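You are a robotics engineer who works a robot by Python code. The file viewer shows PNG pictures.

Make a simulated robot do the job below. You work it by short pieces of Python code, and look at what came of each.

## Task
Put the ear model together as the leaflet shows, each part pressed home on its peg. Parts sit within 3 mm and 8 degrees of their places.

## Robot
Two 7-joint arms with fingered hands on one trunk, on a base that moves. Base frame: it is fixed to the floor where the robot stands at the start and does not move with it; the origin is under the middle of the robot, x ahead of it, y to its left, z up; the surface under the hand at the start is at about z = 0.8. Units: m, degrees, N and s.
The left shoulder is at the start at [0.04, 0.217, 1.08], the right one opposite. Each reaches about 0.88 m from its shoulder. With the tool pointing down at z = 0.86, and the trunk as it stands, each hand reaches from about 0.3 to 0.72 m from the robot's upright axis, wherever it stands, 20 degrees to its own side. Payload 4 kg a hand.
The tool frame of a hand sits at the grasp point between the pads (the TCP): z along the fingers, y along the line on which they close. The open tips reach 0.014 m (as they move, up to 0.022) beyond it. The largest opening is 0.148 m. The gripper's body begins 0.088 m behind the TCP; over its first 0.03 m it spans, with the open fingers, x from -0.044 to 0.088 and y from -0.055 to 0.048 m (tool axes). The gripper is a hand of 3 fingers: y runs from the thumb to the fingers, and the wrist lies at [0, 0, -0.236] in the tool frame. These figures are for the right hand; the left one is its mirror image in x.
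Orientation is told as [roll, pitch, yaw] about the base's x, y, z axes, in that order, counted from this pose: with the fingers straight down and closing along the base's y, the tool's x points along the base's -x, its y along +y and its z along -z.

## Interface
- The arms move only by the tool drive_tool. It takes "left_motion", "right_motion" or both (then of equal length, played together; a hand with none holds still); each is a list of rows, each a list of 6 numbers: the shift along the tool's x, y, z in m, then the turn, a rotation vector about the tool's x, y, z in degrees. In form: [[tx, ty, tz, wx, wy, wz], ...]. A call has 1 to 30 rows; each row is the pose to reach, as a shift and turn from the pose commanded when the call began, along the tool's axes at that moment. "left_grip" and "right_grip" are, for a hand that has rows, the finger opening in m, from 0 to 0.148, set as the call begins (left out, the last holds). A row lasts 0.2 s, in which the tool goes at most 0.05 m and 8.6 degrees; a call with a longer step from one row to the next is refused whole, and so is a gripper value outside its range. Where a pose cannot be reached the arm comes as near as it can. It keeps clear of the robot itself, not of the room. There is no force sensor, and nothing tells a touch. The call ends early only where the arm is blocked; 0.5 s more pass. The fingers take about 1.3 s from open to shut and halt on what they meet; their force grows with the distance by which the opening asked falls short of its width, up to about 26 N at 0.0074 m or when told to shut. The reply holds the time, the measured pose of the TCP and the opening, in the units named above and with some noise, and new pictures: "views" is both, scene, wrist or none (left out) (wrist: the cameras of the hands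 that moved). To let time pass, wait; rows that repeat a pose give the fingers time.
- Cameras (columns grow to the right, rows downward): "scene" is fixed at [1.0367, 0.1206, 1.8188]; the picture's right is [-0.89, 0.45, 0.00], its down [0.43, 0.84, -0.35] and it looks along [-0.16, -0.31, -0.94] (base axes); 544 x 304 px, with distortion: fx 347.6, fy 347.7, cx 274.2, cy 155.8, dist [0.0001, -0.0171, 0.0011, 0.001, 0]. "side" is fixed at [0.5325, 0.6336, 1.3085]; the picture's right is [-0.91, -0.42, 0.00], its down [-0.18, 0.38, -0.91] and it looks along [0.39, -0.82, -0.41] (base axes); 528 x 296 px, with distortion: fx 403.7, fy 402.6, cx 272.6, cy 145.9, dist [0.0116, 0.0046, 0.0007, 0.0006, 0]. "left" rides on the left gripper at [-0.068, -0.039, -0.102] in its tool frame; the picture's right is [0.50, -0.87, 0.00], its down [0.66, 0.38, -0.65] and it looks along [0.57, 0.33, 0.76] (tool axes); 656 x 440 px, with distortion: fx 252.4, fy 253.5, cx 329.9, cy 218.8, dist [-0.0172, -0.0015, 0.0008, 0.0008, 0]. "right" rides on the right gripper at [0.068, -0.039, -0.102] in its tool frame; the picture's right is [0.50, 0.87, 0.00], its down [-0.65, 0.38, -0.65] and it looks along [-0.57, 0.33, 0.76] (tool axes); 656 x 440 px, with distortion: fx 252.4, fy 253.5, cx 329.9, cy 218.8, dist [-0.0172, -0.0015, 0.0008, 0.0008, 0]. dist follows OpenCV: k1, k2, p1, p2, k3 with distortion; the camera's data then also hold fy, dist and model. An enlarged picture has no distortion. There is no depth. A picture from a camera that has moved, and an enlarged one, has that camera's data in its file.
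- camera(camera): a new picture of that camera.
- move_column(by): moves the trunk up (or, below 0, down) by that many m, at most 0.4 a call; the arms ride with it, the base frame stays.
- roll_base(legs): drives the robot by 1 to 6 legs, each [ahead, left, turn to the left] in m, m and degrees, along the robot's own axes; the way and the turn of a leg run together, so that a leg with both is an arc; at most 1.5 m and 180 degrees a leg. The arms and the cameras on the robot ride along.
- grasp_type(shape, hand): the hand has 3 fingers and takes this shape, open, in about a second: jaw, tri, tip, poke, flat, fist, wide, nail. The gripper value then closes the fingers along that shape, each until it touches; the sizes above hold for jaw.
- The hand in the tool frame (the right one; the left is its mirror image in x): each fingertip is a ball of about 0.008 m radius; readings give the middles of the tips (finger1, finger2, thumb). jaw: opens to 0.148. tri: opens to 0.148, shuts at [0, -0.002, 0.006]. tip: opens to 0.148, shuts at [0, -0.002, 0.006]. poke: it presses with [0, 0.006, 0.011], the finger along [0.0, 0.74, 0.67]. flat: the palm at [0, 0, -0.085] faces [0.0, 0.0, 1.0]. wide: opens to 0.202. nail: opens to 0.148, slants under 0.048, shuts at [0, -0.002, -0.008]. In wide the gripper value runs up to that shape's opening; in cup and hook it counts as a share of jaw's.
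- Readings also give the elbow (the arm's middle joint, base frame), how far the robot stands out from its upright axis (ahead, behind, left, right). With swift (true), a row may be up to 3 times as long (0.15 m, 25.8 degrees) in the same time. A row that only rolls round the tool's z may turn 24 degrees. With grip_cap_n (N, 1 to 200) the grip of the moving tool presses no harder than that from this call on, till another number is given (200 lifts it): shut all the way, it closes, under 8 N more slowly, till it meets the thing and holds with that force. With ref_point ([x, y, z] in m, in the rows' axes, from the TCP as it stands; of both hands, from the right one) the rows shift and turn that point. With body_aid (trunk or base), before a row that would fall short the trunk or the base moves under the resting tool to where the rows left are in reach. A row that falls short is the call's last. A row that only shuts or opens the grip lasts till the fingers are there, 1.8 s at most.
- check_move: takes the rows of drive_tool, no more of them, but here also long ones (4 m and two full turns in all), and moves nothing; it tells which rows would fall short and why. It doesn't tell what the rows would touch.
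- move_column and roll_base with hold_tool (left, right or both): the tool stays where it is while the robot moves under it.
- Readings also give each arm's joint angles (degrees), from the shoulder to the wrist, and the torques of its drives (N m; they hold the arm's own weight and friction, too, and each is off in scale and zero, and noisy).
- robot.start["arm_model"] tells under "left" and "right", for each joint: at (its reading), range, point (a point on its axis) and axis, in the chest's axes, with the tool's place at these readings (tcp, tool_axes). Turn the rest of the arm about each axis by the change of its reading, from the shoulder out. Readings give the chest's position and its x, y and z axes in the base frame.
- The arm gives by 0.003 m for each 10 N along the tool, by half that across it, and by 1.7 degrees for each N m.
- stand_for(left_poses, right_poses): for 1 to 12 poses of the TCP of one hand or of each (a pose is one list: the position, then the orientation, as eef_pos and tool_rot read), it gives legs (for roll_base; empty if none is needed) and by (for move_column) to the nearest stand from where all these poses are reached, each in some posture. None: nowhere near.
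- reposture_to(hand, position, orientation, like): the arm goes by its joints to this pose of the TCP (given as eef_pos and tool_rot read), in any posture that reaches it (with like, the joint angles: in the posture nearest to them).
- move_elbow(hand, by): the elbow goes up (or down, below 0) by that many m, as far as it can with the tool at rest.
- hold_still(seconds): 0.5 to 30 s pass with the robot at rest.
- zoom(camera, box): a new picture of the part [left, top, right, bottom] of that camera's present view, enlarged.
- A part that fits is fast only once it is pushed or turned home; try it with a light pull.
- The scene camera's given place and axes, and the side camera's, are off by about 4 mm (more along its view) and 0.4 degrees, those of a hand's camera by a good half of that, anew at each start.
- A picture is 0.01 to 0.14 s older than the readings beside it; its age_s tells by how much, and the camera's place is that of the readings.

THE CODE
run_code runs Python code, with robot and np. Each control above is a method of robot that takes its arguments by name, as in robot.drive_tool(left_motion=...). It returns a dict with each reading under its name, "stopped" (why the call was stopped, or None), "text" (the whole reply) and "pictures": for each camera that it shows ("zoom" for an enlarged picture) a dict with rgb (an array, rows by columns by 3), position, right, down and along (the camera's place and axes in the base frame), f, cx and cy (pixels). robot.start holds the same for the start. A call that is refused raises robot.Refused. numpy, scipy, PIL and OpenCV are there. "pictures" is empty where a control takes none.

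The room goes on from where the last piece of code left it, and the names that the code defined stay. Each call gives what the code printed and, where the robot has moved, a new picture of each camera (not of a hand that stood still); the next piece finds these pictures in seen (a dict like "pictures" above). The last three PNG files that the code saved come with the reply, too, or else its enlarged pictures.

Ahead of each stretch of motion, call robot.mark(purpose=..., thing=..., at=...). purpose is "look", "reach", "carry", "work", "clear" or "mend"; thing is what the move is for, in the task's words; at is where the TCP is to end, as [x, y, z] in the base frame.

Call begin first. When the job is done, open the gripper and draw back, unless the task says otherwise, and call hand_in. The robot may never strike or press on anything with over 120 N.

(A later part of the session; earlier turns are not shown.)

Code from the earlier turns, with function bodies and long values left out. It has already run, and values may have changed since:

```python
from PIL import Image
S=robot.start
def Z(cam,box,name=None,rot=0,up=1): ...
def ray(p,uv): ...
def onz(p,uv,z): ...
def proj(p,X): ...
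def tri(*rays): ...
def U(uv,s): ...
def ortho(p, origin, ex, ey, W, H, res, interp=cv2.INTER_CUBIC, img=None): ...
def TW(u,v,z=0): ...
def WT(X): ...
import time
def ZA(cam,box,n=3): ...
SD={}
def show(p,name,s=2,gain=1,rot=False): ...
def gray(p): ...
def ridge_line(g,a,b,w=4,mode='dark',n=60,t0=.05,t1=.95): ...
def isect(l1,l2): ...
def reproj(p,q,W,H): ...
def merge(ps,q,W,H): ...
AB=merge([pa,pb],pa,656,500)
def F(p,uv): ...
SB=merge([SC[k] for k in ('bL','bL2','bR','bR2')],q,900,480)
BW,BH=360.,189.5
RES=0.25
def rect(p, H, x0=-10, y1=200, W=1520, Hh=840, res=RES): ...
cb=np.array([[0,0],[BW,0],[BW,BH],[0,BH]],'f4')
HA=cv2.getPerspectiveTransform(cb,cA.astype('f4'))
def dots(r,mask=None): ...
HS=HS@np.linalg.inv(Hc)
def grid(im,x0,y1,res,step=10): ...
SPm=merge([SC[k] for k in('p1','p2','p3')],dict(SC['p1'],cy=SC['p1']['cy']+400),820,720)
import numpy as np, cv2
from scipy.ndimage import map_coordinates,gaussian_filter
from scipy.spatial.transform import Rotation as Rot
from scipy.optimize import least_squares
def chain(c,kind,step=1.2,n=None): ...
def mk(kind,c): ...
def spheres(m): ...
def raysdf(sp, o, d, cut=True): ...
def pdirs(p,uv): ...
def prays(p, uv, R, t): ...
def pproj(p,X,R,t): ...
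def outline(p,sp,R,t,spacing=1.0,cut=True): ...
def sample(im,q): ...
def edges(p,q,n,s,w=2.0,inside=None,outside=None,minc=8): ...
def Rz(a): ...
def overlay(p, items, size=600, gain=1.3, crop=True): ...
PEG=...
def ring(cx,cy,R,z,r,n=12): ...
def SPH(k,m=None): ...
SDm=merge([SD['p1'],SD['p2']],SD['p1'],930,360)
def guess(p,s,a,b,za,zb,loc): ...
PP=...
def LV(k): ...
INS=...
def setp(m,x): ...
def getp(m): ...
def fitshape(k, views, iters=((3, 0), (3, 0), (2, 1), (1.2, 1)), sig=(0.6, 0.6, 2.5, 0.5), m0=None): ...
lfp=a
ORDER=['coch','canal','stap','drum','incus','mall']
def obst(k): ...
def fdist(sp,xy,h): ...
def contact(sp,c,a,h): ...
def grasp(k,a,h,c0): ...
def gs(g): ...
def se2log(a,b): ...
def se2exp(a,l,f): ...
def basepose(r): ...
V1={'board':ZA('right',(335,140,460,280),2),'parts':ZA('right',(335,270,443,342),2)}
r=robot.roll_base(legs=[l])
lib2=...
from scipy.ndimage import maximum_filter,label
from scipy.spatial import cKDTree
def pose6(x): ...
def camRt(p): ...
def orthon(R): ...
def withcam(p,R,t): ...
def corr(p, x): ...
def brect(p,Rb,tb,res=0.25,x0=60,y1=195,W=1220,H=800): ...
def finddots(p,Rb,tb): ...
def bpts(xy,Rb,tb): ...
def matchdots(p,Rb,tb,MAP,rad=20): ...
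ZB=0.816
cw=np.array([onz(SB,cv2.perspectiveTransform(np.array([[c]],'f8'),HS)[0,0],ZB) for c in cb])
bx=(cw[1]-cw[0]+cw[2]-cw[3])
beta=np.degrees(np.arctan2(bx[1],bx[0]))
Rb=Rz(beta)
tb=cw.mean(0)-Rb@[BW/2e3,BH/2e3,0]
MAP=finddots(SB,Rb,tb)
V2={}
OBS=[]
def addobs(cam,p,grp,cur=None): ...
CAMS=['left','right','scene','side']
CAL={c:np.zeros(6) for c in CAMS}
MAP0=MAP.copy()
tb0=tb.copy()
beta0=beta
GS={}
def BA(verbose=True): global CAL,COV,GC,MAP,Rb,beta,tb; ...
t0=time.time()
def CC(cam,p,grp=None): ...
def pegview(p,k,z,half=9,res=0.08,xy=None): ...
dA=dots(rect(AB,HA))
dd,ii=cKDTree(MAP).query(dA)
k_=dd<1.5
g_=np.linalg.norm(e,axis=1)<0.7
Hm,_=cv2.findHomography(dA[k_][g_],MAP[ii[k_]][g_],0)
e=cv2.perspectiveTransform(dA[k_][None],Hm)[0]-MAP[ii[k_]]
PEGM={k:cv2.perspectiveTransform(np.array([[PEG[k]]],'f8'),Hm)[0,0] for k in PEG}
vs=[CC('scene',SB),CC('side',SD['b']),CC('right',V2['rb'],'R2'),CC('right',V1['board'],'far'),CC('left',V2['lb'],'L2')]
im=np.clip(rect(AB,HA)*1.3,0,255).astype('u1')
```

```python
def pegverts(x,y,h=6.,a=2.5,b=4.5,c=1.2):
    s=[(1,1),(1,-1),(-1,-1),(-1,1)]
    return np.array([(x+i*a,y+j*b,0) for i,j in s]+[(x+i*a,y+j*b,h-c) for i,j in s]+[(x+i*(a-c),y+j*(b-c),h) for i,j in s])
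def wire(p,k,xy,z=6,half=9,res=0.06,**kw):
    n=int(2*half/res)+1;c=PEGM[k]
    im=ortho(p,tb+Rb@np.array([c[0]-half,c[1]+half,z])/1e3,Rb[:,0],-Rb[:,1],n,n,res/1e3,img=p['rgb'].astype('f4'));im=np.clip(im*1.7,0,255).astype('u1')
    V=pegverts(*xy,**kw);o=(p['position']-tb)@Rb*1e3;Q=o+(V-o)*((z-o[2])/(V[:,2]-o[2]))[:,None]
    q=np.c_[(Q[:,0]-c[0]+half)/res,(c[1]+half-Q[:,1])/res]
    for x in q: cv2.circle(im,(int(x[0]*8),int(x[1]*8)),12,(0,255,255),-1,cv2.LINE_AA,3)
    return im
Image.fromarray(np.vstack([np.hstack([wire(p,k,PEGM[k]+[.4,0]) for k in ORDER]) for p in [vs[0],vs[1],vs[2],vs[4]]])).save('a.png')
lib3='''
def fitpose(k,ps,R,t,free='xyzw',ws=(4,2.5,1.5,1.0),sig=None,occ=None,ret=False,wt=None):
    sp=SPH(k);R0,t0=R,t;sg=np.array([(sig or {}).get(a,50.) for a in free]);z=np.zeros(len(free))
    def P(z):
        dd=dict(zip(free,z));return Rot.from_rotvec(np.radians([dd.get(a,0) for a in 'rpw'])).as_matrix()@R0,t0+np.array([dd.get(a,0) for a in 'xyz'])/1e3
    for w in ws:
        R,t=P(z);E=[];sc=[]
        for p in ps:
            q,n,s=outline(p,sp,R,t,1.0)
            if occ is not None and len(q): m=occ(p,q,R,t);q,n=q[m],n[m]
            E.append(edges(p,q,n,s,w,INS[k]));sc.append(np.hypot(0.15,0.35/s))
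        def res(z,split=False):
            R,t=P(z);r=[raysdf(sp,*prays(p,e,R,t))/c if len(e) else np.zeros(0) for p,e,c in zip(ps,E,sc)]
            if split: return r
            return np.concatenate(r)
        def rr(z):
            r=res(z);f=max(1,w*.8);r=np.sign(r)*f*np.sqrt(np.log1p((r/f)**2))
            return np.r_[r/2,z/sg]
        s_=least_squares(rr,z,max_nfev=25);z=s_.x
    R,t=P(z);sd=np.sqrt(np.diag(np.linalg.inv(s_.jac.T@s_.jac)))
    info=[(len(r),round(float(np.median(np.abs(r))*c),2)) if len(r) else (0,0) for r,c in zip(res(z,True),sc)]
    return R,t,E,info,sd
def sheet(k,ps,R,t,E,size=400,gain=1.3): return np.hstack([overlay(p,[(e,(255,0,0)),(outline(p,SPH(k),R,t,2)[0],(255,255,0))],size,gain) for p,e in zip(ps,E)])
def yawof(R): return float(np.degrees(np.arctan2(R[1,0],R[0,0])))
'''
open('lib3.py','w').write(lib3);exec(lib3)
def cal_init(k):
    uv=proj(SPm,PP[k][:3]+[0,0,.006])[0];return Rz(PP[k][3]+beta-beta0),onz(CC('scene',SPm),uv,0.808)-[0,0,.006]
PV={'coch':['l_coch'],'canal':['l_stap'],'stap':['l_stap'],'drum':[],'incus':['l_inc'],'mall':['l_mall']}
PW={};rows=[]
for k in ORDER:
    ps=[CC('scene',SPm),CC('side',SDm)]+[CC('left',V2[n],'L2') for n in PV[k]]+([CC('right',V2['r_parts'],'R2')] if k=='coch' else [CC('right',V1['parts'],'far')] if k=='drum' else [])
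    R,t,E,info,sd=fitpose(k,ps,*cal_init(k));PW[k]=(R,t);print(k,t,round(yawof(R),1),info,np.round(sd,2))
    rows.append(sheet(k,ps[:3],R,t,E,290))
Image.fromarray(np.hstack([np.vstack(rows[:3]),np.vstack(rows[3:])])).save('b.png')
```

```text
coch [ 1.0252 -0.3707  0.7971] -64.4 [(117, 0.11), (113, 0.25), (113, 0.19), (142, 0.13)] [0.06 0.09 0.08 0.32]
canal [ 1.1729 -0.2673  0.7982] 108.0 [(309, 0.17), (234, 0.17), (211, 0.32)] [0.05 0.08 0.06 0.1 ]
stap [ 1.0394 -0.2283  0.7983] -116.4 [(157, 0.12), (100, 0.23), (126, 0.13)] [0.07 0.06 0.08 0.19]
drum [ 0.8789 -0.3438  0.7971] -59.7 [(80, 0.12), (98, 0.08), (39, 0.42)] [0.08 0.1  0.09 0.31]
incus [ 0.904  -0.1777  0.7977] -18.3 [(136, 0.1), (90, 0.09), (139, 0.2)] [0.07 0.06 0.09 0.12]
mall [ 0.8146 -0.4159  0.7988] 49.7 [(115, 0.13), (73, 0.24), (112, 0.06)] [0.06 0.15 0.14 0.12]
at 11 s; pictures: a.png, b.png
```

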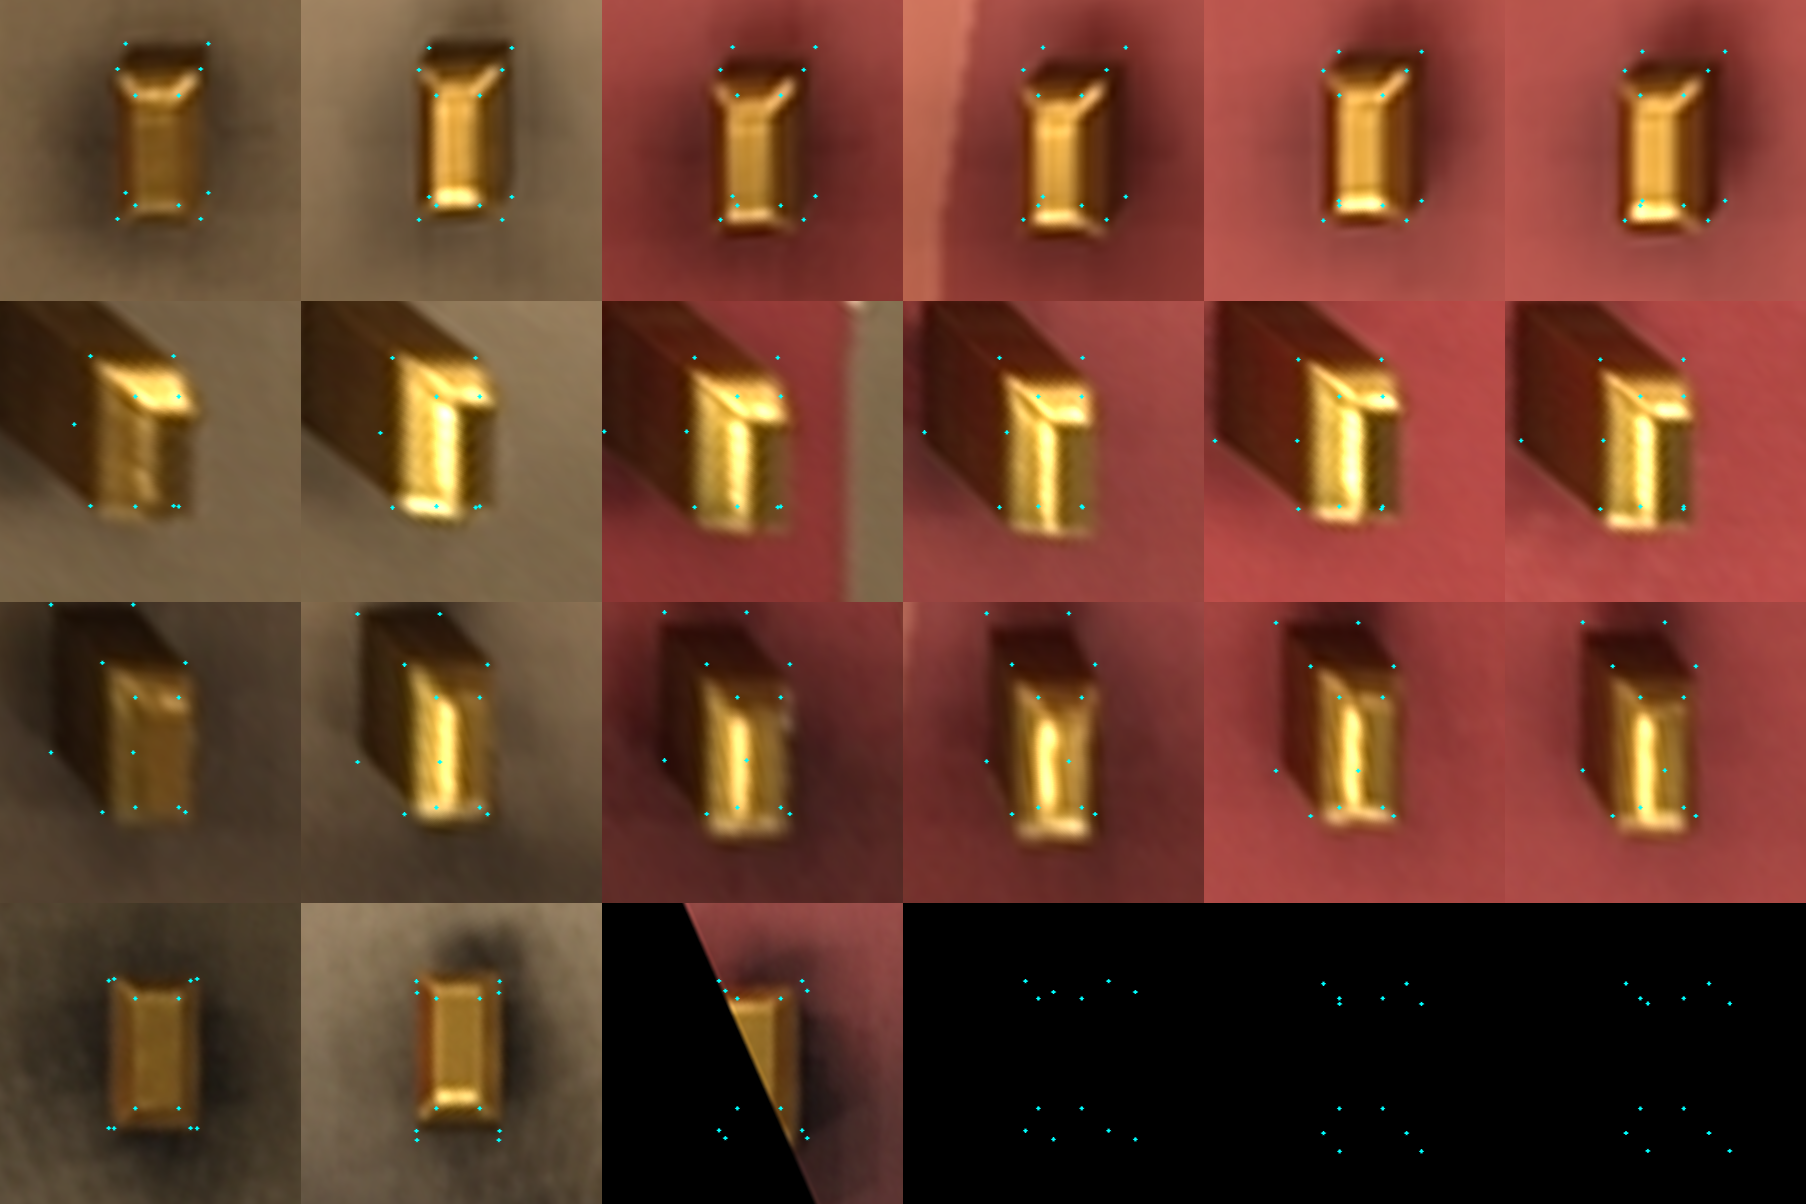

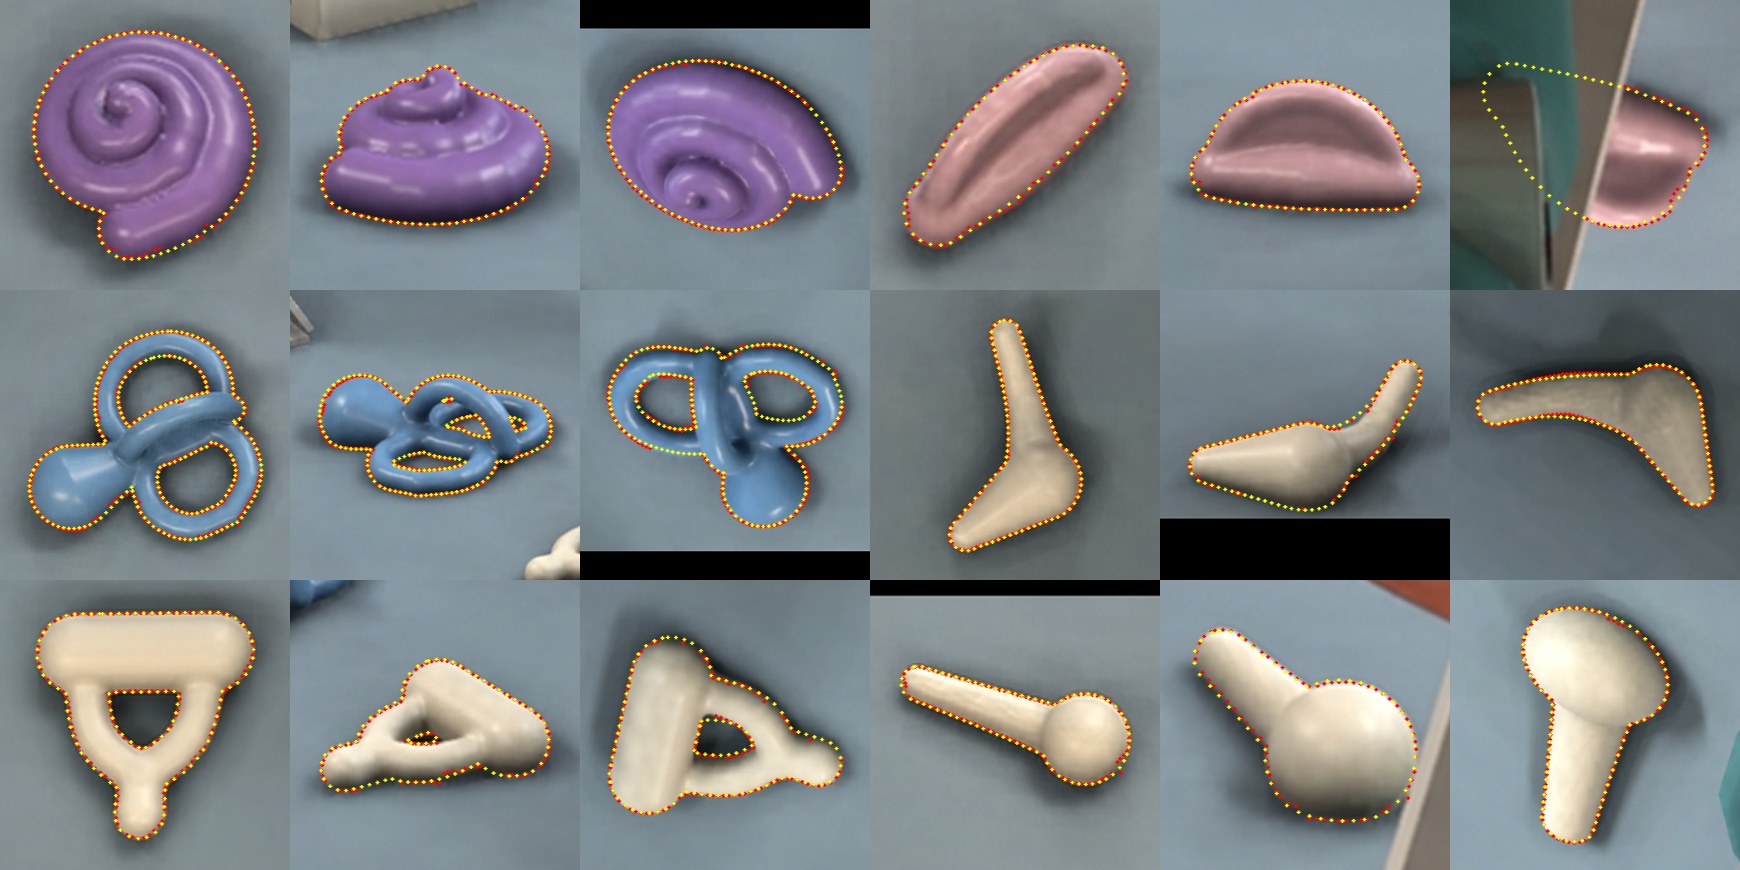

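```python
lib4='''
R0=np.diag([-1.,1,-1])
def toolR(rpy): return Rot.from_euler('xyz',rpy,degrees=True).as_matrix()@R0
def down(yaw): return Rz(yaw)@R0
def rpy(R): return Rot.from_matrix(R@R0).as_euler('xyz',degrees=True)
def meas(r,h='left'): return toolR(r[h+'_tool_rot']),np.array(r[h+'_eef_pos'],float)
def rowsfor(poses,h='left'):
    Rc,tc=CMD[h]
    return [[float(x) for x in np.r_[Rc.T@(t-tc),np.degrees(Rot.from_matrix(Rc.T@R).as_rotvec())]] for R,t in poses]
def path(pts,yaw1=None,R1=None,vmax=0.042,wmax=7.8,h='left',nmin=2,rot=(0,1),spline='bezier'):
    # smooth path from the commanded pose along a Bezier curve with control points pts; the hand turns on the way
    from math import comb
    Rc,tc=CMD[h];P=np.array([tc]+list(pts));n=len(P)-1;s=np.linspace(0,1,400)
    B=sum(comb(n,i)*(s**i*(1-s)**(n-i))[:,None]*P[i] for i in range(n+1))
    L=np.r_[0,np.cumsum(np.linalg.norm(np.diff(B,axis=0),axis=1))]
    y0=yawof(Rc@R0)
    if R1 is None: R1=Rc if yaw1 is None else down(yaw1)
    dy=(yawof(R1@R0)-y0+180)%360-180
    if yaw1 is not None and 'DY' in globals() and DY is not None: dy=DY
    tilt=Rot.from_matrix(R1@(Rz(dy)@Rc).T).as_rotvec()
    for N in range(nmin,31):
        u=np.arange(N+1)/N;a=min(0.35,2.5/N)
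        v=np.clip(np.minimum(u[:-1]+.5/N,1-u[:-1]-.5/N)/a,0,1);f=np.r_[0,np.cumsum(v)]/v.sum()
        g=np.clip((f-rot[0])/(rot[1]-rot[0]),0,1)
        if np.diff(f).max()*L[-1]<=vmax and np.diff(g).max()*np.hypot(dy,np.degrees(np.linalg.norm(tilt)))<=wmax: break
    else: raise Exception('too long')
    return [(Rot.from_rotvec(tilt*gi).as_matrix()@Rz(dy*gi)@Rc,np.array([np.interp(fi*L[-1],L,B[:,j]) for j in range(3)]) if L[-1]>0 else tc) for fi,gi in zip(f[1:],g[1:])]
def go(poses,grip=None,h='left',**kw):
    global r
    a={h+'_motion':rowsfor(poses,h)}
    if grip is not None: a[h+'_grip']=float(grip)
    r=robot.drive_tool(**a,**kw);CMD[h]=poses[-1];R,t=meas(r,h)
    ex={k:v for k,v in r.items() if k not in S and k not in('pictures','text')}
    print('t',r['t'],'stop',r['stopped'],ex or '','pos',t,'rot',r[h+'_tool_rot'],'err mm',np.round((t-poses[-1][1])*1e3,1),'deg',np.round(np.degrees(Rot.from_matrix(R@poses[-1][0].T).as_rotvec()),2),'w',r[h+'_gripper_width'])
    print('   tips',r[h+'_fingertips'],'q',r[h+'_joint angles'],'elbow',np.round(WT(r[h+'_elbow']),3),'chest z',r['chest position'][2])
    return r
def mark(purpose,thing,at): robot.mark(purpose=purpose,thing=thing,at=[round(float(x),4) for x in at])
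'''
open('lib4.py','w').write(lib4);exec(lib4)
DY=None
CMD={h:meas(r,h) for h in('left','right')}
NAME={'coch':'cochlea','canal':'semicircular canals','stap':'stirrup','drum':'eardrum','incus':'anvil','mall':'hammer'}
TG={k:PEGM[k]+[0.3,-0.2] for k in PEGM}
def target(k,z=0): return Rb,tb+Rb@np.r_[TG[k],z]/1e3
GA={'coch':(90,10,(0,0),-90),'canal':(9,15,(0,0),-171),'stap':(86,10,(-8,0),-94),'drum':(49,10,(4,0),-11),'incus':(96,10,(1,0),-84),'mall':(63,10,(0,0),-117)}
G={k:grasp(k,v[0],v[1],np.array(v[2],float)+.01) for k,v in GA.items()}
def tcp_for(k,R,t,tipz=0.012,dz=0):
    g=G[k];return down(yawof(R)+GA[k][3]+30),t+R@np.r_[g['c'],g['h']]/1e3+[0,0,tipz+dz]
poses=[]
for k in ORDER:
    print(gs(G[k]));a=tcp_for(k,*PW[k]);b=tcp_for(k,*target(k));poses+=[a,b];print('   ',WT(a[1]),rpy(a[0])[2],WT(b[1]),rpy(b[0])[2])
for i in (0,4,8):
    c=robot.check_move(left_motion=rowsfor(poses[i:i+4]));print(c['text'])
```

```text
coch a=90 h=10 c=[-1.4 -3.1] r=34.5 lat=[8, 7, -5] el=[0, 10, 2] cl=[5.8, 14.9, 37.4] cl2=[4.5, 12.9, 38.3]
    [0.6586 0.2237 0.8191] -124.36107770782768 [0.3146 0.3232 0.8412] -91.37318544433134
canal a=9 h=15 c=[-0.1  0.2] r=21.1 lat=[0, 9, 0] el=[19, 21, 19] cl=[6.4, 15.9, 2.8] cl2=[5.0, 16.6, 2.6]
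    [0.7298 0.3921 0.8252] -32.999194422813666 [0.2898 0.3676 0.8462] -172.3731854443313
stap a=86 h=10 c=[-8.2  0.6] r=29.2 lat=[25, 67, 32] el=[14, 26, 15] cl=[3.7, 20.0, 1.1] cl2=[2.5, 18.3, -0.8]
    [0.5962 0.3613 0.8203] 179.6314270160286 [0.2563 0.3603 0.8412] -95.37318544433134
drum a=49 h=10 c=[ 4.3 -0.9] r=20.8 lat=[-48, 0, 43] el=[14, 8, 12] cl=[14.0, 10.2, 16.9] cl2=[12.2, 9.5, 15.3]
    [0.5272 0.1664 0.8191] -40.68906207666032 [0.1751 0.3611 0.8412] -12.373185444331334
incus a=96 h=10 c=[ 1.4 -0.1] r=20.4 lat=[3, 3, -25] el=[7, 6, 11] cl=[20.8, 3.2, 13.9] cl2=[21.9, 2.9, 12.5]
    [0.4566 0.3228 0.8197] -72.30196778964805 [0.2226 0.4043 0.8412] -85.37318544433134
mall a=63 h=10 c=[-0.1 -0. ] r=19.9 lat=[0, 0, 0] el=[7, 7, 7] cl=[3.0, 5.9, 1.4] cl2=[3.7, 5.6, 0.7]
    [0.5087 0.0737 0.8208] -37.26225328873571 [0.1961 0.4023 0.8412] -118.37318544433134
every row is in reach
left fingertips at the last pose, as now bent (base frame): [[0.727, -0.101, 0.841], [0.868, -0.082, 0.841], [0.781, 0.03, 0.841]]
every row is in reach
left fingertips at the last pose, as now bent (base frame): [[0.77, 0.03, 0.836], [0.631, 0.06, 0.836], [0.674, -0.075, 0.836]]
every row is in reach
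left fingertips at the last pose, as now bent (base frame): [[0.734, -0.053, 0.836], [0.801, 0.072, 0.836], [0.659, 0.067, 0.836]]
at 11 s; pictures: scene, side
```

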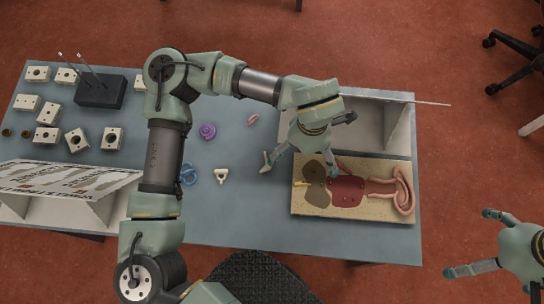

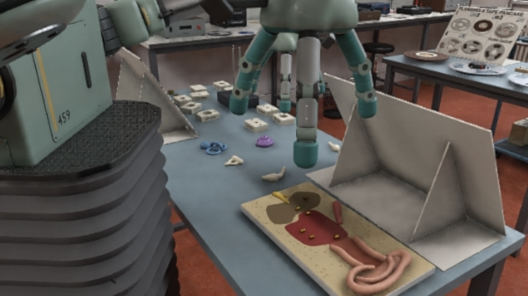

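```python
k='coch';Rg,tg=tcp_for(k,*PW[k])
mark('reach',NAME[k],tg)
go(path([TW(0.56,0.36,1.06),tg+[0,0,0.16],tg+[0,0,0.04]],R1=Rg),grip=0.070)
def zoomat(cam,X,rad=0.045,n=2,minw=None,base=None):
    p=base or robot.camera(camera=cam)['pictures'][cam]
    q=corr(p,CAL[cam]);c=proj(q,X)[0];H,W=p['rgb'].shape[:2];s=rad*p['f']/((X-q['position'])@q['along'])
    hh=min(max(s,H/12),H/2);hw=min(hh*W/H,W/2);c=np.clip(c,[hw,hh],[W-hw,H-hh])
    return ZA(cam,(c[0]-hw,c[1]-hh,c[0]+hw,c[1]+hh),n)
X=PW[k][1]+[0,0,.01]
A1={c:zoomat(c,X,0.042) for c in('left','side','scene')}
ps=[CC(c,A1[c]) for c in A1]
R,t,E,info,sd=fitpose(k,ps[:1],*PW[k],free='xyw');print(t-PW[k][1],yawof(R),info)
Image.fromarray(overlay(ps[0],[(E[0],(255,0,0)),(outline(ps[0],SPH(k),R,t,2)[0],(255,255,0))],800)).save('a.png')
b=zoomat('side',tg+[0,0,0.06],0.09);show(b,'b.png',2,1.3)
```

```text
t 15.2 stop None {"left joints allow a turn about the tool's z of": [110.0, -230.0]} pos [ 1.0243 -0.3714  0.8591] rot [0.1, 0.0, -124.6] err mm [ 2.5 -0.7 -0. ] deg [-0.06 -0.08 -0.24] w 0.0693
   tips [[-0.0372, 0.0209, 0.006], [0.0368, 0.0211, 0.0057], [-0.0001, -0.0423, 0.0061]] q [85.3, 82.5, -98.2, 104.5, -121.8, 92.7, -62.0] elbow [0.876 0.4   1.16 ] chest z 1.168
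[-0.0006 -0.      0.    ] -64.5559623496274 [(126, 0.15)]
at 15 s; pictures: scene, left, side, a.png, b.png
```

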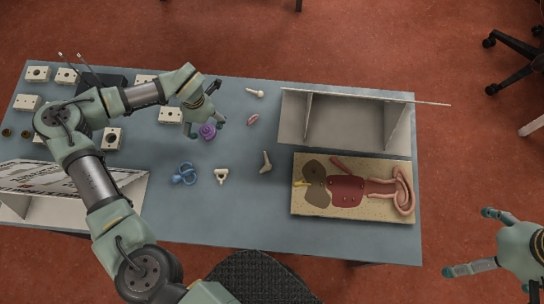

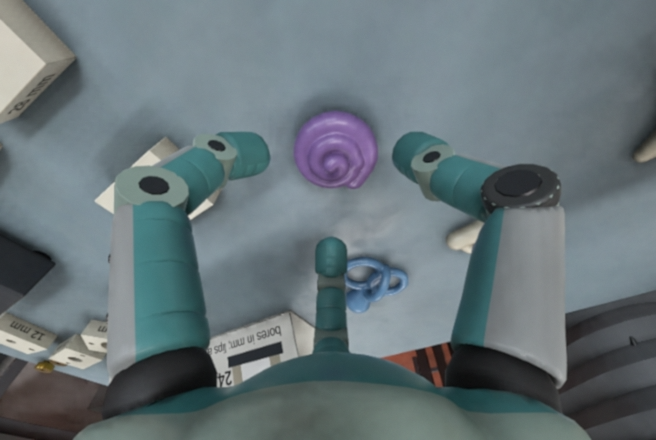

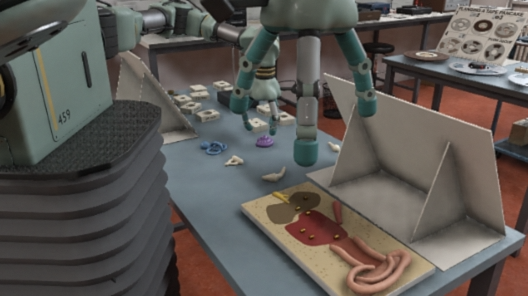

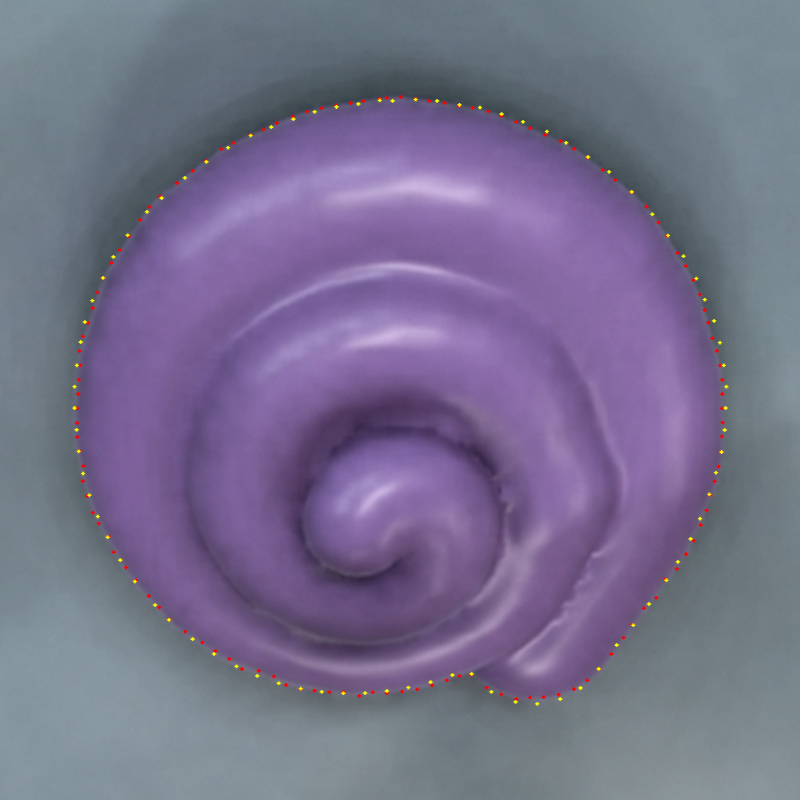

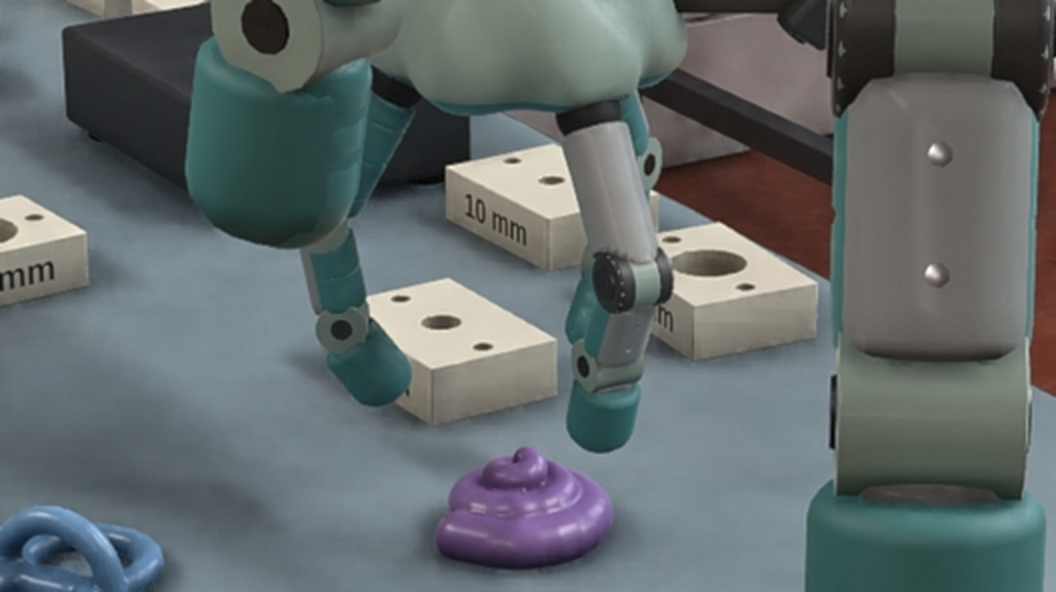

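```python
f1=ZA('left',(380,110,570,240),2);show(f1,'a.png',2,1.4)
f2=ZA('left',(100,110,290,240),2);show(f2,'b.png',2,1.4)
f3=ZA('left',(275,225,385,300),2)
f4=zoomat('scene',tg+[0,0,0.06],0.07);show(f4,'c.png',2,1.3)
def toolcam(p,r,h='left'):
    # nominal mount of the camera in the tool frame
    R,t=meas(r,h);Rc,tc=camRt(p);return R.T@orthon(Rc),R.T@(tc-t)
print(toolcam(S['pictures']['left'],S));print(toolcam(f1,r))
```

```text
(array([[ 0.4999,  0.6565,  0.5649],
       [-0.8661,  0.3775,  0.3276],
       [ 0.0018, -0.6531,  0.7573]]), array([-0.0689, -0.0403, -0.1023]))
(array([[ 0.5007,  0.6562,  0.5645],
       [-0.8656,  0.3795,  0.3267],
       [ 0.0001, -0.6523,  0.758 ]]), array([-0.0674, -0.0394, -0.1022]))
at 15 s; pictures: a.png, b.png, c.png
```

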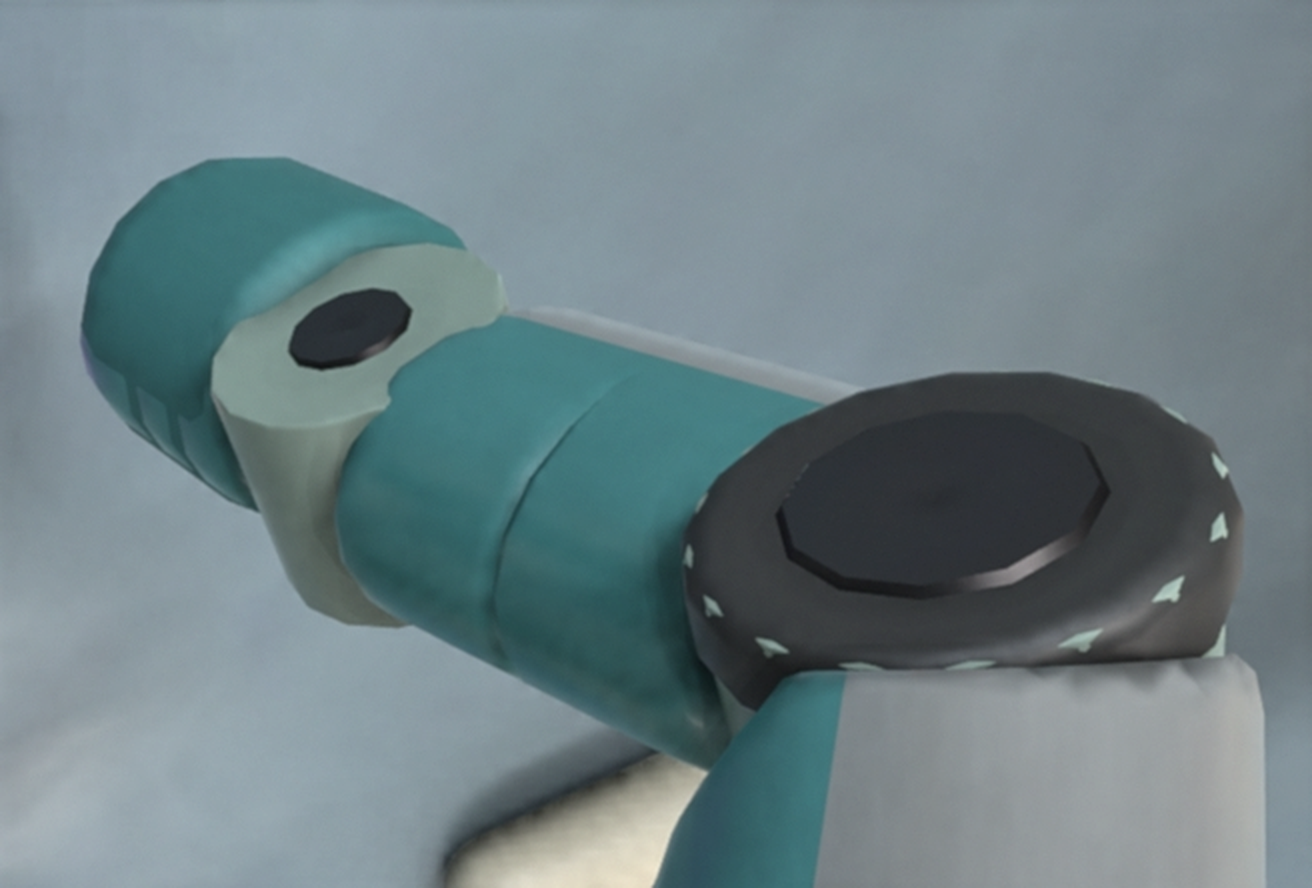

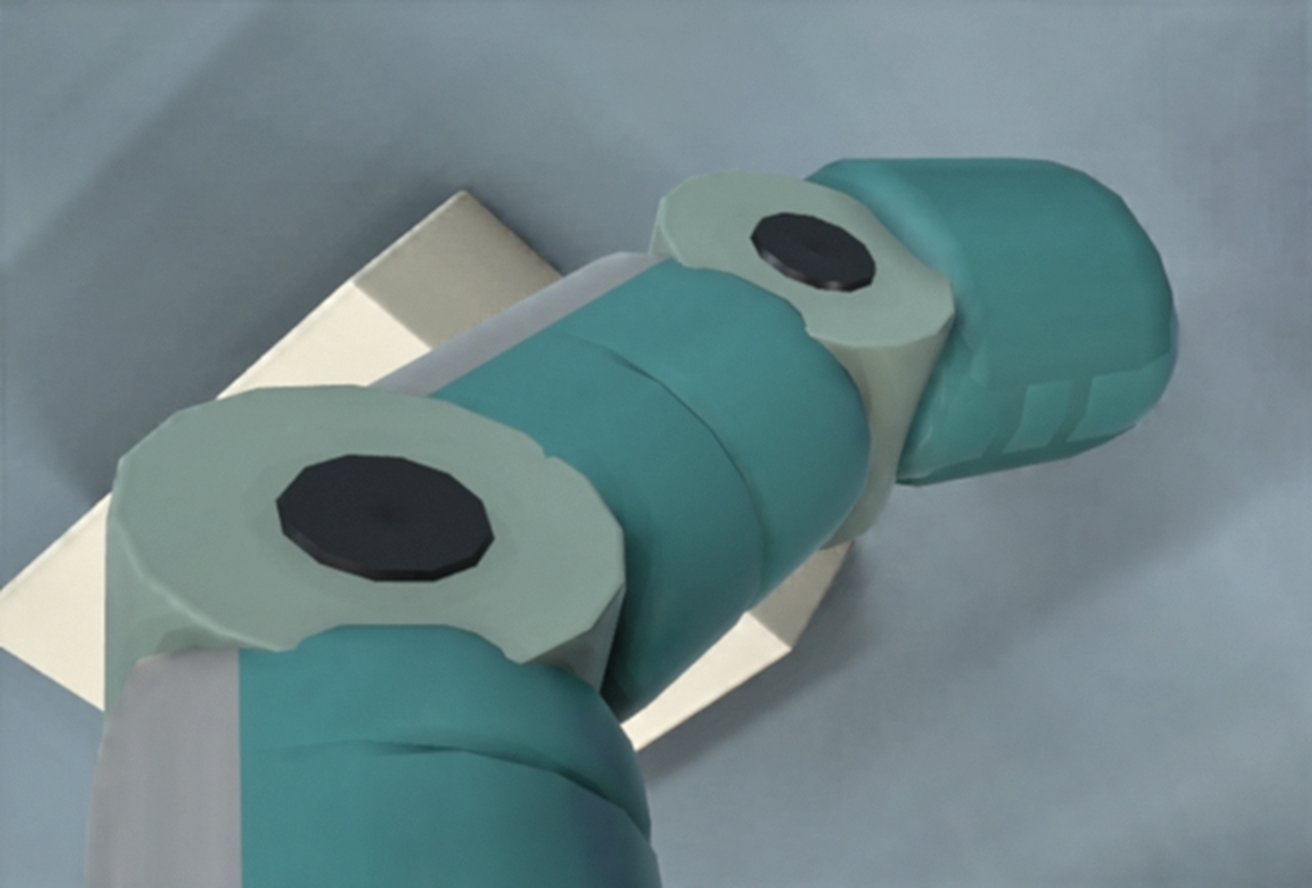

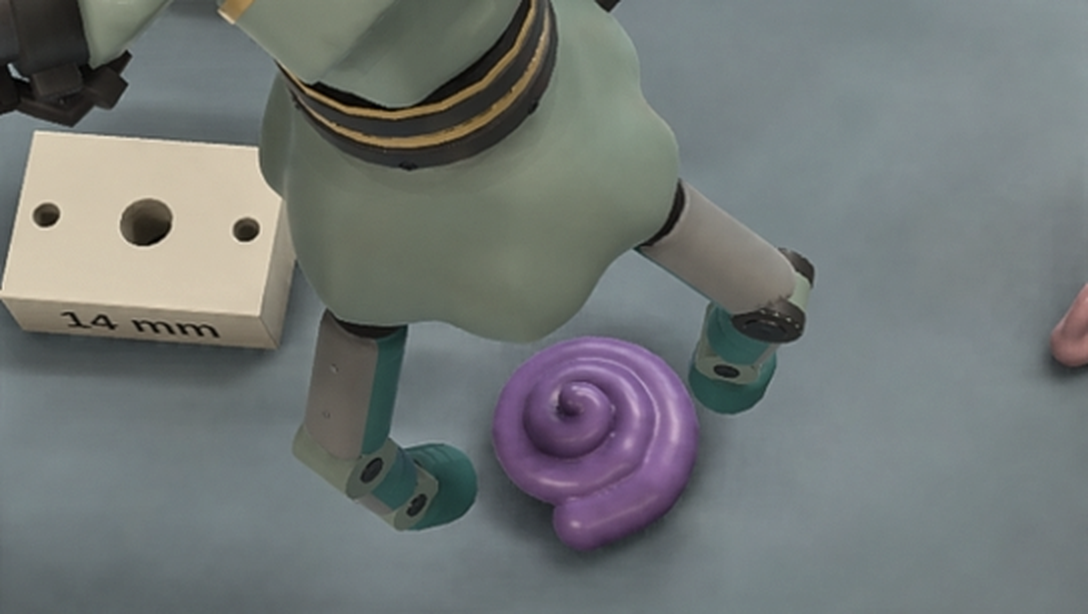

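```python
print([q['position'] for q in f1['all']+f2['all']],seen['left']['position'])
for i in range(3):
    c=robot.camera(camera='left');print(c['pictures']['left']['position'],c['pictures']['left']['along'],[k for k in c if k not in('pictures',)],c['text'][:200])
tm=np.array([-0.068,-0.039,-0.102]);al=-tm/np.linalg.norm(tm)
for tilt in (0.7575,):
    s_=np.sqrt(1-tilt**2);al=np.array([s_*np.cos(np.pi/6),s_*.5,tilt]);rt=np.array([.5,-np.cos(np.pi/6),0]);RM=np.array([rt,np.cross(al,rt),al]).T
print(RM)
def toolfromcam(p):
    Rc,tc=camRt(p);R=orthon(Rc)@RM.T;return R,tc-R@tm
print(toolfromcam(f1)[1],rpy(toolfromcam(f1)[0]))
def intool(p): return corr(withcam(p,RM,tm),CAL['left'])
def onplane(p,uv,az,off):
    d=np.array([np.cos(np.radians(az)),np.sin(np.radians(az)),0]);n=np.array([-d[1],d[0],0]);n*=np.sign(n@tm)
    o,v=ray(intool(p),uv);X=o+v*(off-o@n)/(v@n);return np.round(np.array([X@d,X[2]])*1e3,1)
for off in (0.009,0.010,0.011,0.012):
    print(off,'w69 f1 dip',onplane(f1,U((350,325),2),150,off),'pip',onplane(f1,U((935,495),2),150,off+.002),'th dip',onplane(f2,U((815,248),2),-90,off),'pip',onplane(f2,U((386,514),2),-90,off+.001),
     'open dip',onplane(lfp,U((680,250),2),150,off),'pip',onplane(lfp,U((748,556),2),150,off+.002))
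def T2W(p): return corr(p,CAL['scene'])
```

```text
[array([ 0.9535, -0.4044,  0.9612]), array([ 0.9535, -0.4044,  0.9612]), array([ 0.9535, -0.4044,  0.9612]), array([ 0.9535, -0.4044,  0.9612])] [ 0.9535 -0.4044  0.9612]
[ 0.9535 -0.4044  0.9612] [ 0.5906  0.2784 -0.7574] ['stopped', 'text', 'taken'] taken
[ 0.9535 -0.4044  0.9612] [ 0.5906  0.2784 -0.7574] ['stopped', 'text', 'taken'] taken
[ 0.9535 -0.4044  0.9612] [ 0.5906  0.2784 -0.7574] ['stopped', 'text', 'taken'] taken
[[ 0.5     0.656   0.5654]
 [-0.866   0.3787  0.3264]
 [ 0.     -0.6528  0.7575]]
[ 1.0243 -0.3708  0.8592] [   0.0826   -0.0408 -124.6496]
0.009 w69 f1 dip [-125.1  159.1] pip [-496.4  397.5] th dip [-208.3  281.6] pip [-383.3  299.4] open dip [ 687.5 -906.3] pip [-778.6  622.9]
0.01 w69 f1 dip [-122.2  154.5] pip [-486.7  388.4] th dip [-204.2  275. ] pip [-376.   292.5] open dip [ 676.1 -892.3] pip [-763.7  609.7]
0.011 w69 f1 dip [-119.3  149.9] pip [-476.9  379.3] th dip [-200.   268.5] pip [-368.7  285.5] open dip [ 664.8 -878.2] pip [-748.9  596.6]
0.012 w69 f1 dip [-116.4  145.4] pip [-467.2  370.2] th dip [-195.8  261.9] pip [-361.4  278.5] open dip [ 653.4 -864.1] pip [-734.   583.4]
at 15 s; pictures: none, as the robot has not moved
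```

```python
for off in (0.009,0.010,0.011,0.012):
    print(off,'w69 th dip',onplane(f1,U((350,325),2),-90,off),'pip',onplane(f1,U((935,495),2),-90,off+.003),'f dip',onplane(f2,U((815,248),2),150,off),'pip',onplane(f2,U((386,514),2),150,off+.001),
     'open dip',onplane(lfp,U((680,250),2),-90,off),'pip',onplane(lfp,U((748,556),2),-90,off+.003))
def tipsov(p,r,name,s=2):
    q=intool(p);im=np.clip(p['rgb']*1.3,0,255).astype('u1');im=cv2.resize(im,None,fx=s,fy=s,interpolation=cv2.INTER_CUBIC)
    for T in r['left_fingertips']:
        T=np.array(T);v=T-q['position'];d=np.linalg.norm(v);v/=d;a=np.cross(v,[0,0,1]);a/=np.linalg.norm(a);b=np.cross(v,a)
        c=T-v*.008**2/d;rr=.008*np.sqrt(1-(.008/d)**2)
        for x in proj(q,np.array([c+rr*(a*np.cos(u)+b*np.sin(u)) for u in np.linspace(0,6.28,50)])): cv2.circle(im,(int((x[0]+.5)*s),int((x[1]+.5)*s)),1,(255,255,0),-1)
    Image.fromarray(im).save(name)
f5=ZA('left',(200,110,460,290),2);tipsov(f5,r,'a.png')
```

```text
0.009 w69 th dip [ 48.5 -13. ] pip [ 62.2 -46. ] f dip [ 57. -12.] pip [ 63.  -45.2] open dip [ 78.4 -13.9] pip [ 64.6 -47.7]
0.01 w69 th dip [ 48.4 -14.5] pip [ 61.7 -47. ] f dip [ 56.7 -13.6] pip [ 62.5 -46.3] open dip [ 77.7 -15.4] pip [ 64.1 -48.7]
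0.011 w69 th dip [ 48.2 -16. ] pip [ 61.3 -48. ] f dip [ 56.4 -15.2] pip [ 62.1 -47.3] open dip [ 77.  -16.9] pip [ 63.6 -49.7]
0.012 w69 th dip [ 48.  -17.6] pip [ 60.8 -49. ] f dip [ 56.2 -16.8] pip [ 61.7 -48.3] open dip [ 76.3 -18.4] pip [ 63.1 -50.6]
at 15 s; pictures: a.png
```

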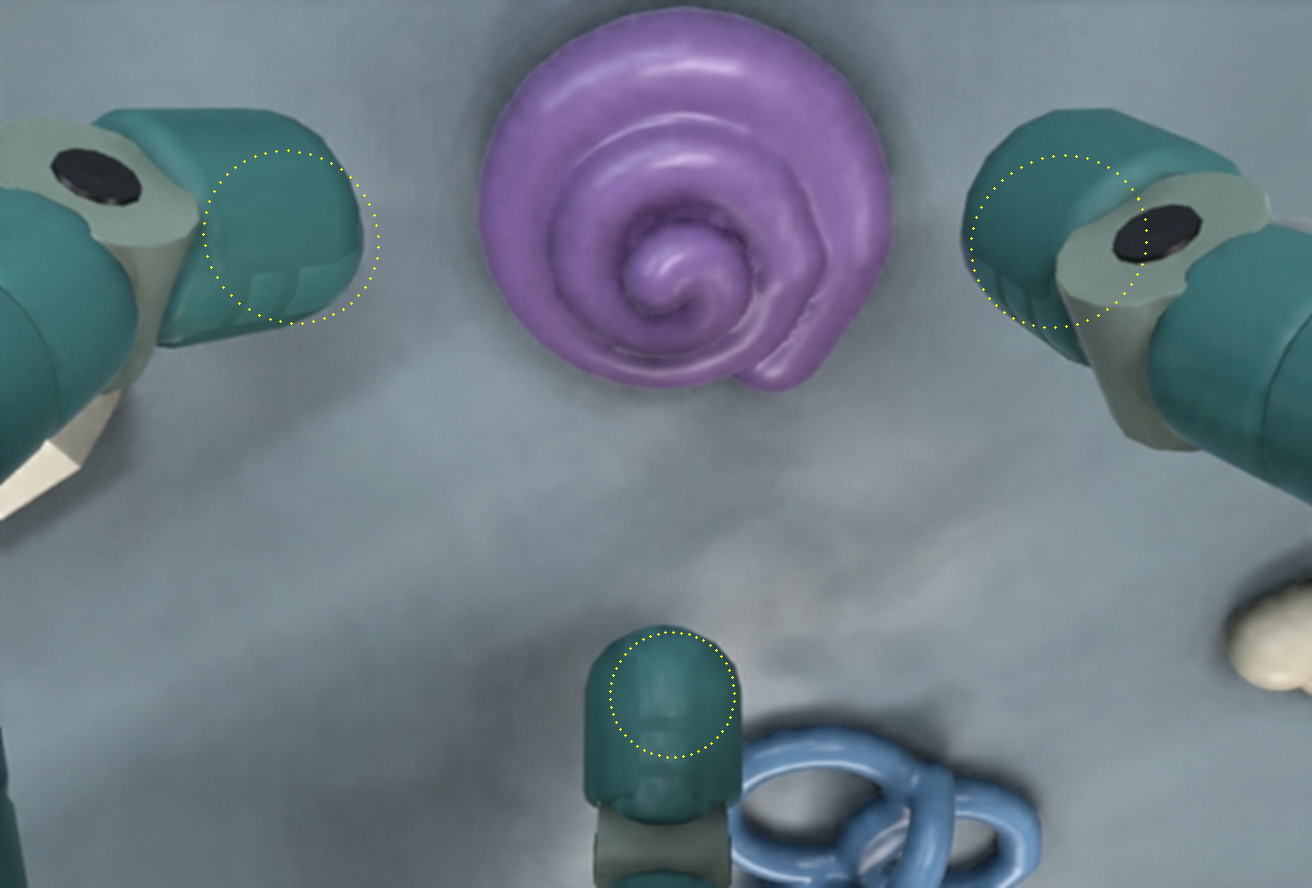

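```python
import inspect
EXTRA=[lambda cal:[(cal['left'][0]+130*np.radians(cal['left'][4])+0.43)/0.2]]
def BA(verbose=True):
    global MAP,Rb,tb,CAL,GC,beta,COV
    Gs=sorted({o['grp'] for o in OBS if o['grp']});n0=6+24+6*len(Gs)
    sig=np.r_[[30,30,10,.03,.03,2],[2.]*3,[.23]*3,[2.]*3,[.23]*3,[4,4,7],[.4]*3,[4,4,7],[.4]*3,np.concatenate([([2,2,2,.15,.15,.15] if g=='far' else [.2,.2,.2,.04,.04,.04]) for g in Gs]),np.full(MAP0.size,1.5)]
    def unpack(x):
        R=Rot.from_rotvec(np.radians(x[3:6])).as_matrix()@Rz(beta0);t=tb0+Rz(beta0)@[.25,.095,0]+x[:3]/1e3-R@[.25,.095,0]
        return R,t,{c:x[6+6*i:12+6*i] for i,c in enumerate(CAMS)},{g:x[30+6*i:36+6*i] for i,g in enumerate(Gs)},MAP0+x[n0:].reshape(-1,2)
    def res(x,split=False):
        R,t,cal,gc,mp=unpack(x);out=[]
        for o in OBS:
            q=corr(o['p'],cal[o['cam']]+(gc[o['grp']] if o['grp'] else 0))
            X=bpts(mp[o['ii']],R,t);z=(X-q['position'])@q['along']
            sg=np.hypot(0.25,0.04e-3*q['f']/z)[:,None]
            out.append(((proj(q,X)-o['uv'])/sg).ravel())
        if split: return out
        d=x[n0:].reshape(-1,2);c=MAP0-MAP0.mean(0)
        return np.r_[np.concatenate(out),x/sig,d.mean(0)*100,(d[:,1]*c[:,0]-d[:,0]*c[:,1]).sum()/(c*c).sum()*1e4,np.concatenate([f(cal) for f in EXTRA])]
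    s=least_squares(res,np.zeros(n0+MAP0.size),x_scale=sig,max_nfev=5)
    s=least_squares(res,s.x,loss='soft_l1',f_scale=1.5,x_scale=sig,max_nfev=6)
    Rb,tb,CAL,GC,MAP=unpack(s.x);beta=yawof(Rb);COV=np.linalg.inv(s.jac.T@s.jac);sd=np.sqrt(np.diag(COV))
    if verbose:
        print('board',tb,round(beta,3),'sd',np.round(sd[:6],2),'scale',round(np.polyfit(MAP0[:,0],MAP[:,0],1)[0],4),round(np.polyfit(MAP0[:,1],MAP[:,1],1)[0],4))
        for i,c in enumerate(CAMS): print(c,np.round(CAL[c],2),np.round(sd[6+6*i:12+6*i],2))
        print([(o['cam'],o['grp'],len(o['ii']),round(float(np.median(np.abs(e))*1.48),2)) for o,e in zip(OBS,res(s.x,True))])
        print('; '.join(f'{g} {np.round(GC[g],2)}' for g in Gs))
BA()
def edgepts(p,a,b,w=4):
    l,e=ridge_line(gray(p),a,b,w,'edge',40);a=np.array(a,float);b=np.array(b,float)
    return [q-l[:2]*(l[:2]@q+l[2]) for q in(a,b)],e
def planeof(p,ab):
    o,d1=ray(p,ab[0]);_,d2=ray(p,ab[1]);n=np.cross(d1,d2);return o,n/np.linalg.norm(n)
ab,e=edgepts(SB,U((1195,60),1.5),U((1224,700),1.5),5);o1,n1=planeof(CC('scene',SB),ab)
pv=CC('right',V1['board'],'far');ab2,e2=edgepts(pv,F(pv,(660,878)),F(pv,(1300,746)),3);print(e,e2)
for q in ab2:
    o,d=ray(pv,q);print('table edge',WT(o+d*((o1-o)@n1)/(d@n1)))
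for nm,q in [('board top',(352,840)),('board bottom',(362,861)),('top2',(979,709)),('bottom2',(982,727))]:
    o,d=ray(pv,F(pv,q));o=(o-tb)@Rb*1e3;d=d@Rb;print(nm,o+d*(-0.1-o[0])/d[0])
k='coch';ps=[CC('scene',SPm),CC('side',SDm),CC('left',A1['left']),CC('left',V2['l_coch'],'L2'),CC('right',V2['r_parts'],'R2')]
R,t,E,info,sd=fitpose(k,ps,*PW[k]);print(t,yawof(R),info);PW[k]=(R,t)
```

```text
board [0.505  0.0091 0.8192] -31.338 sd [1.12 0.68 1.47 0.03 0.03 0.12] scale 1.0006 0.9977
left [-0.28  1.16  0.26  0.07 -0.08 -0.07] [0.4  1.4  1.31 0.14 0.15 0.12]
right [-0.71  0.03  0.09  0.08  0.01  0.15] [1.04 1.17 1.24 0.06 0.1  0.1 ]
scene [-2.48  5.75 -5.66 -0.36  0.23 -0.31] [1.84 1.7  1.66 0.09 0.1  0.12]
side [ 1.43  3.62 -2.93 -0.13  0.13 -0.25] [1.63 1.38 1.21 0.04 0.11 0.06]
[('scene', None, 117, 0.21), ('scene', None, 103, 0.33), ('side', None, 89, 0.36), ('side', None, 90, 0.41), ('left', 'L2', 34, 0.21), ('right', 'R2', 67, 0.13), ('right', 'far', 92, 0.14)]
L2 [-0.03  0.01  0.    0.   -0.   -0.  ]; R2 [-0.02  0.    0.   -0.    0.01  0.01]; far [ 1.11 -0.38 -0.06  0.06 -0.08 -0.02]
0.10390918653694309 0.061511378852231534
table edge [-0.0071  0.3678  0.798 ]
table edge [-0.0057  0.1657  0.7983]
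board top [ -0.1    186.9945   1.8766]
board bottom [ -0.1    188.671  -11.6431]
top2 [-0.1     0.3596 -2.1281]
bottom2 [ -0.1      0.0088 -13.7815]
[ 1.0254 -0.3695  0.7972] -64.55081453246382 [(123, 0.13), (113, 0.26), (78, 0.39), (108, 0.34), (143, 0.13)]
at 15 s; pictures: none, as the robot has not moved
```

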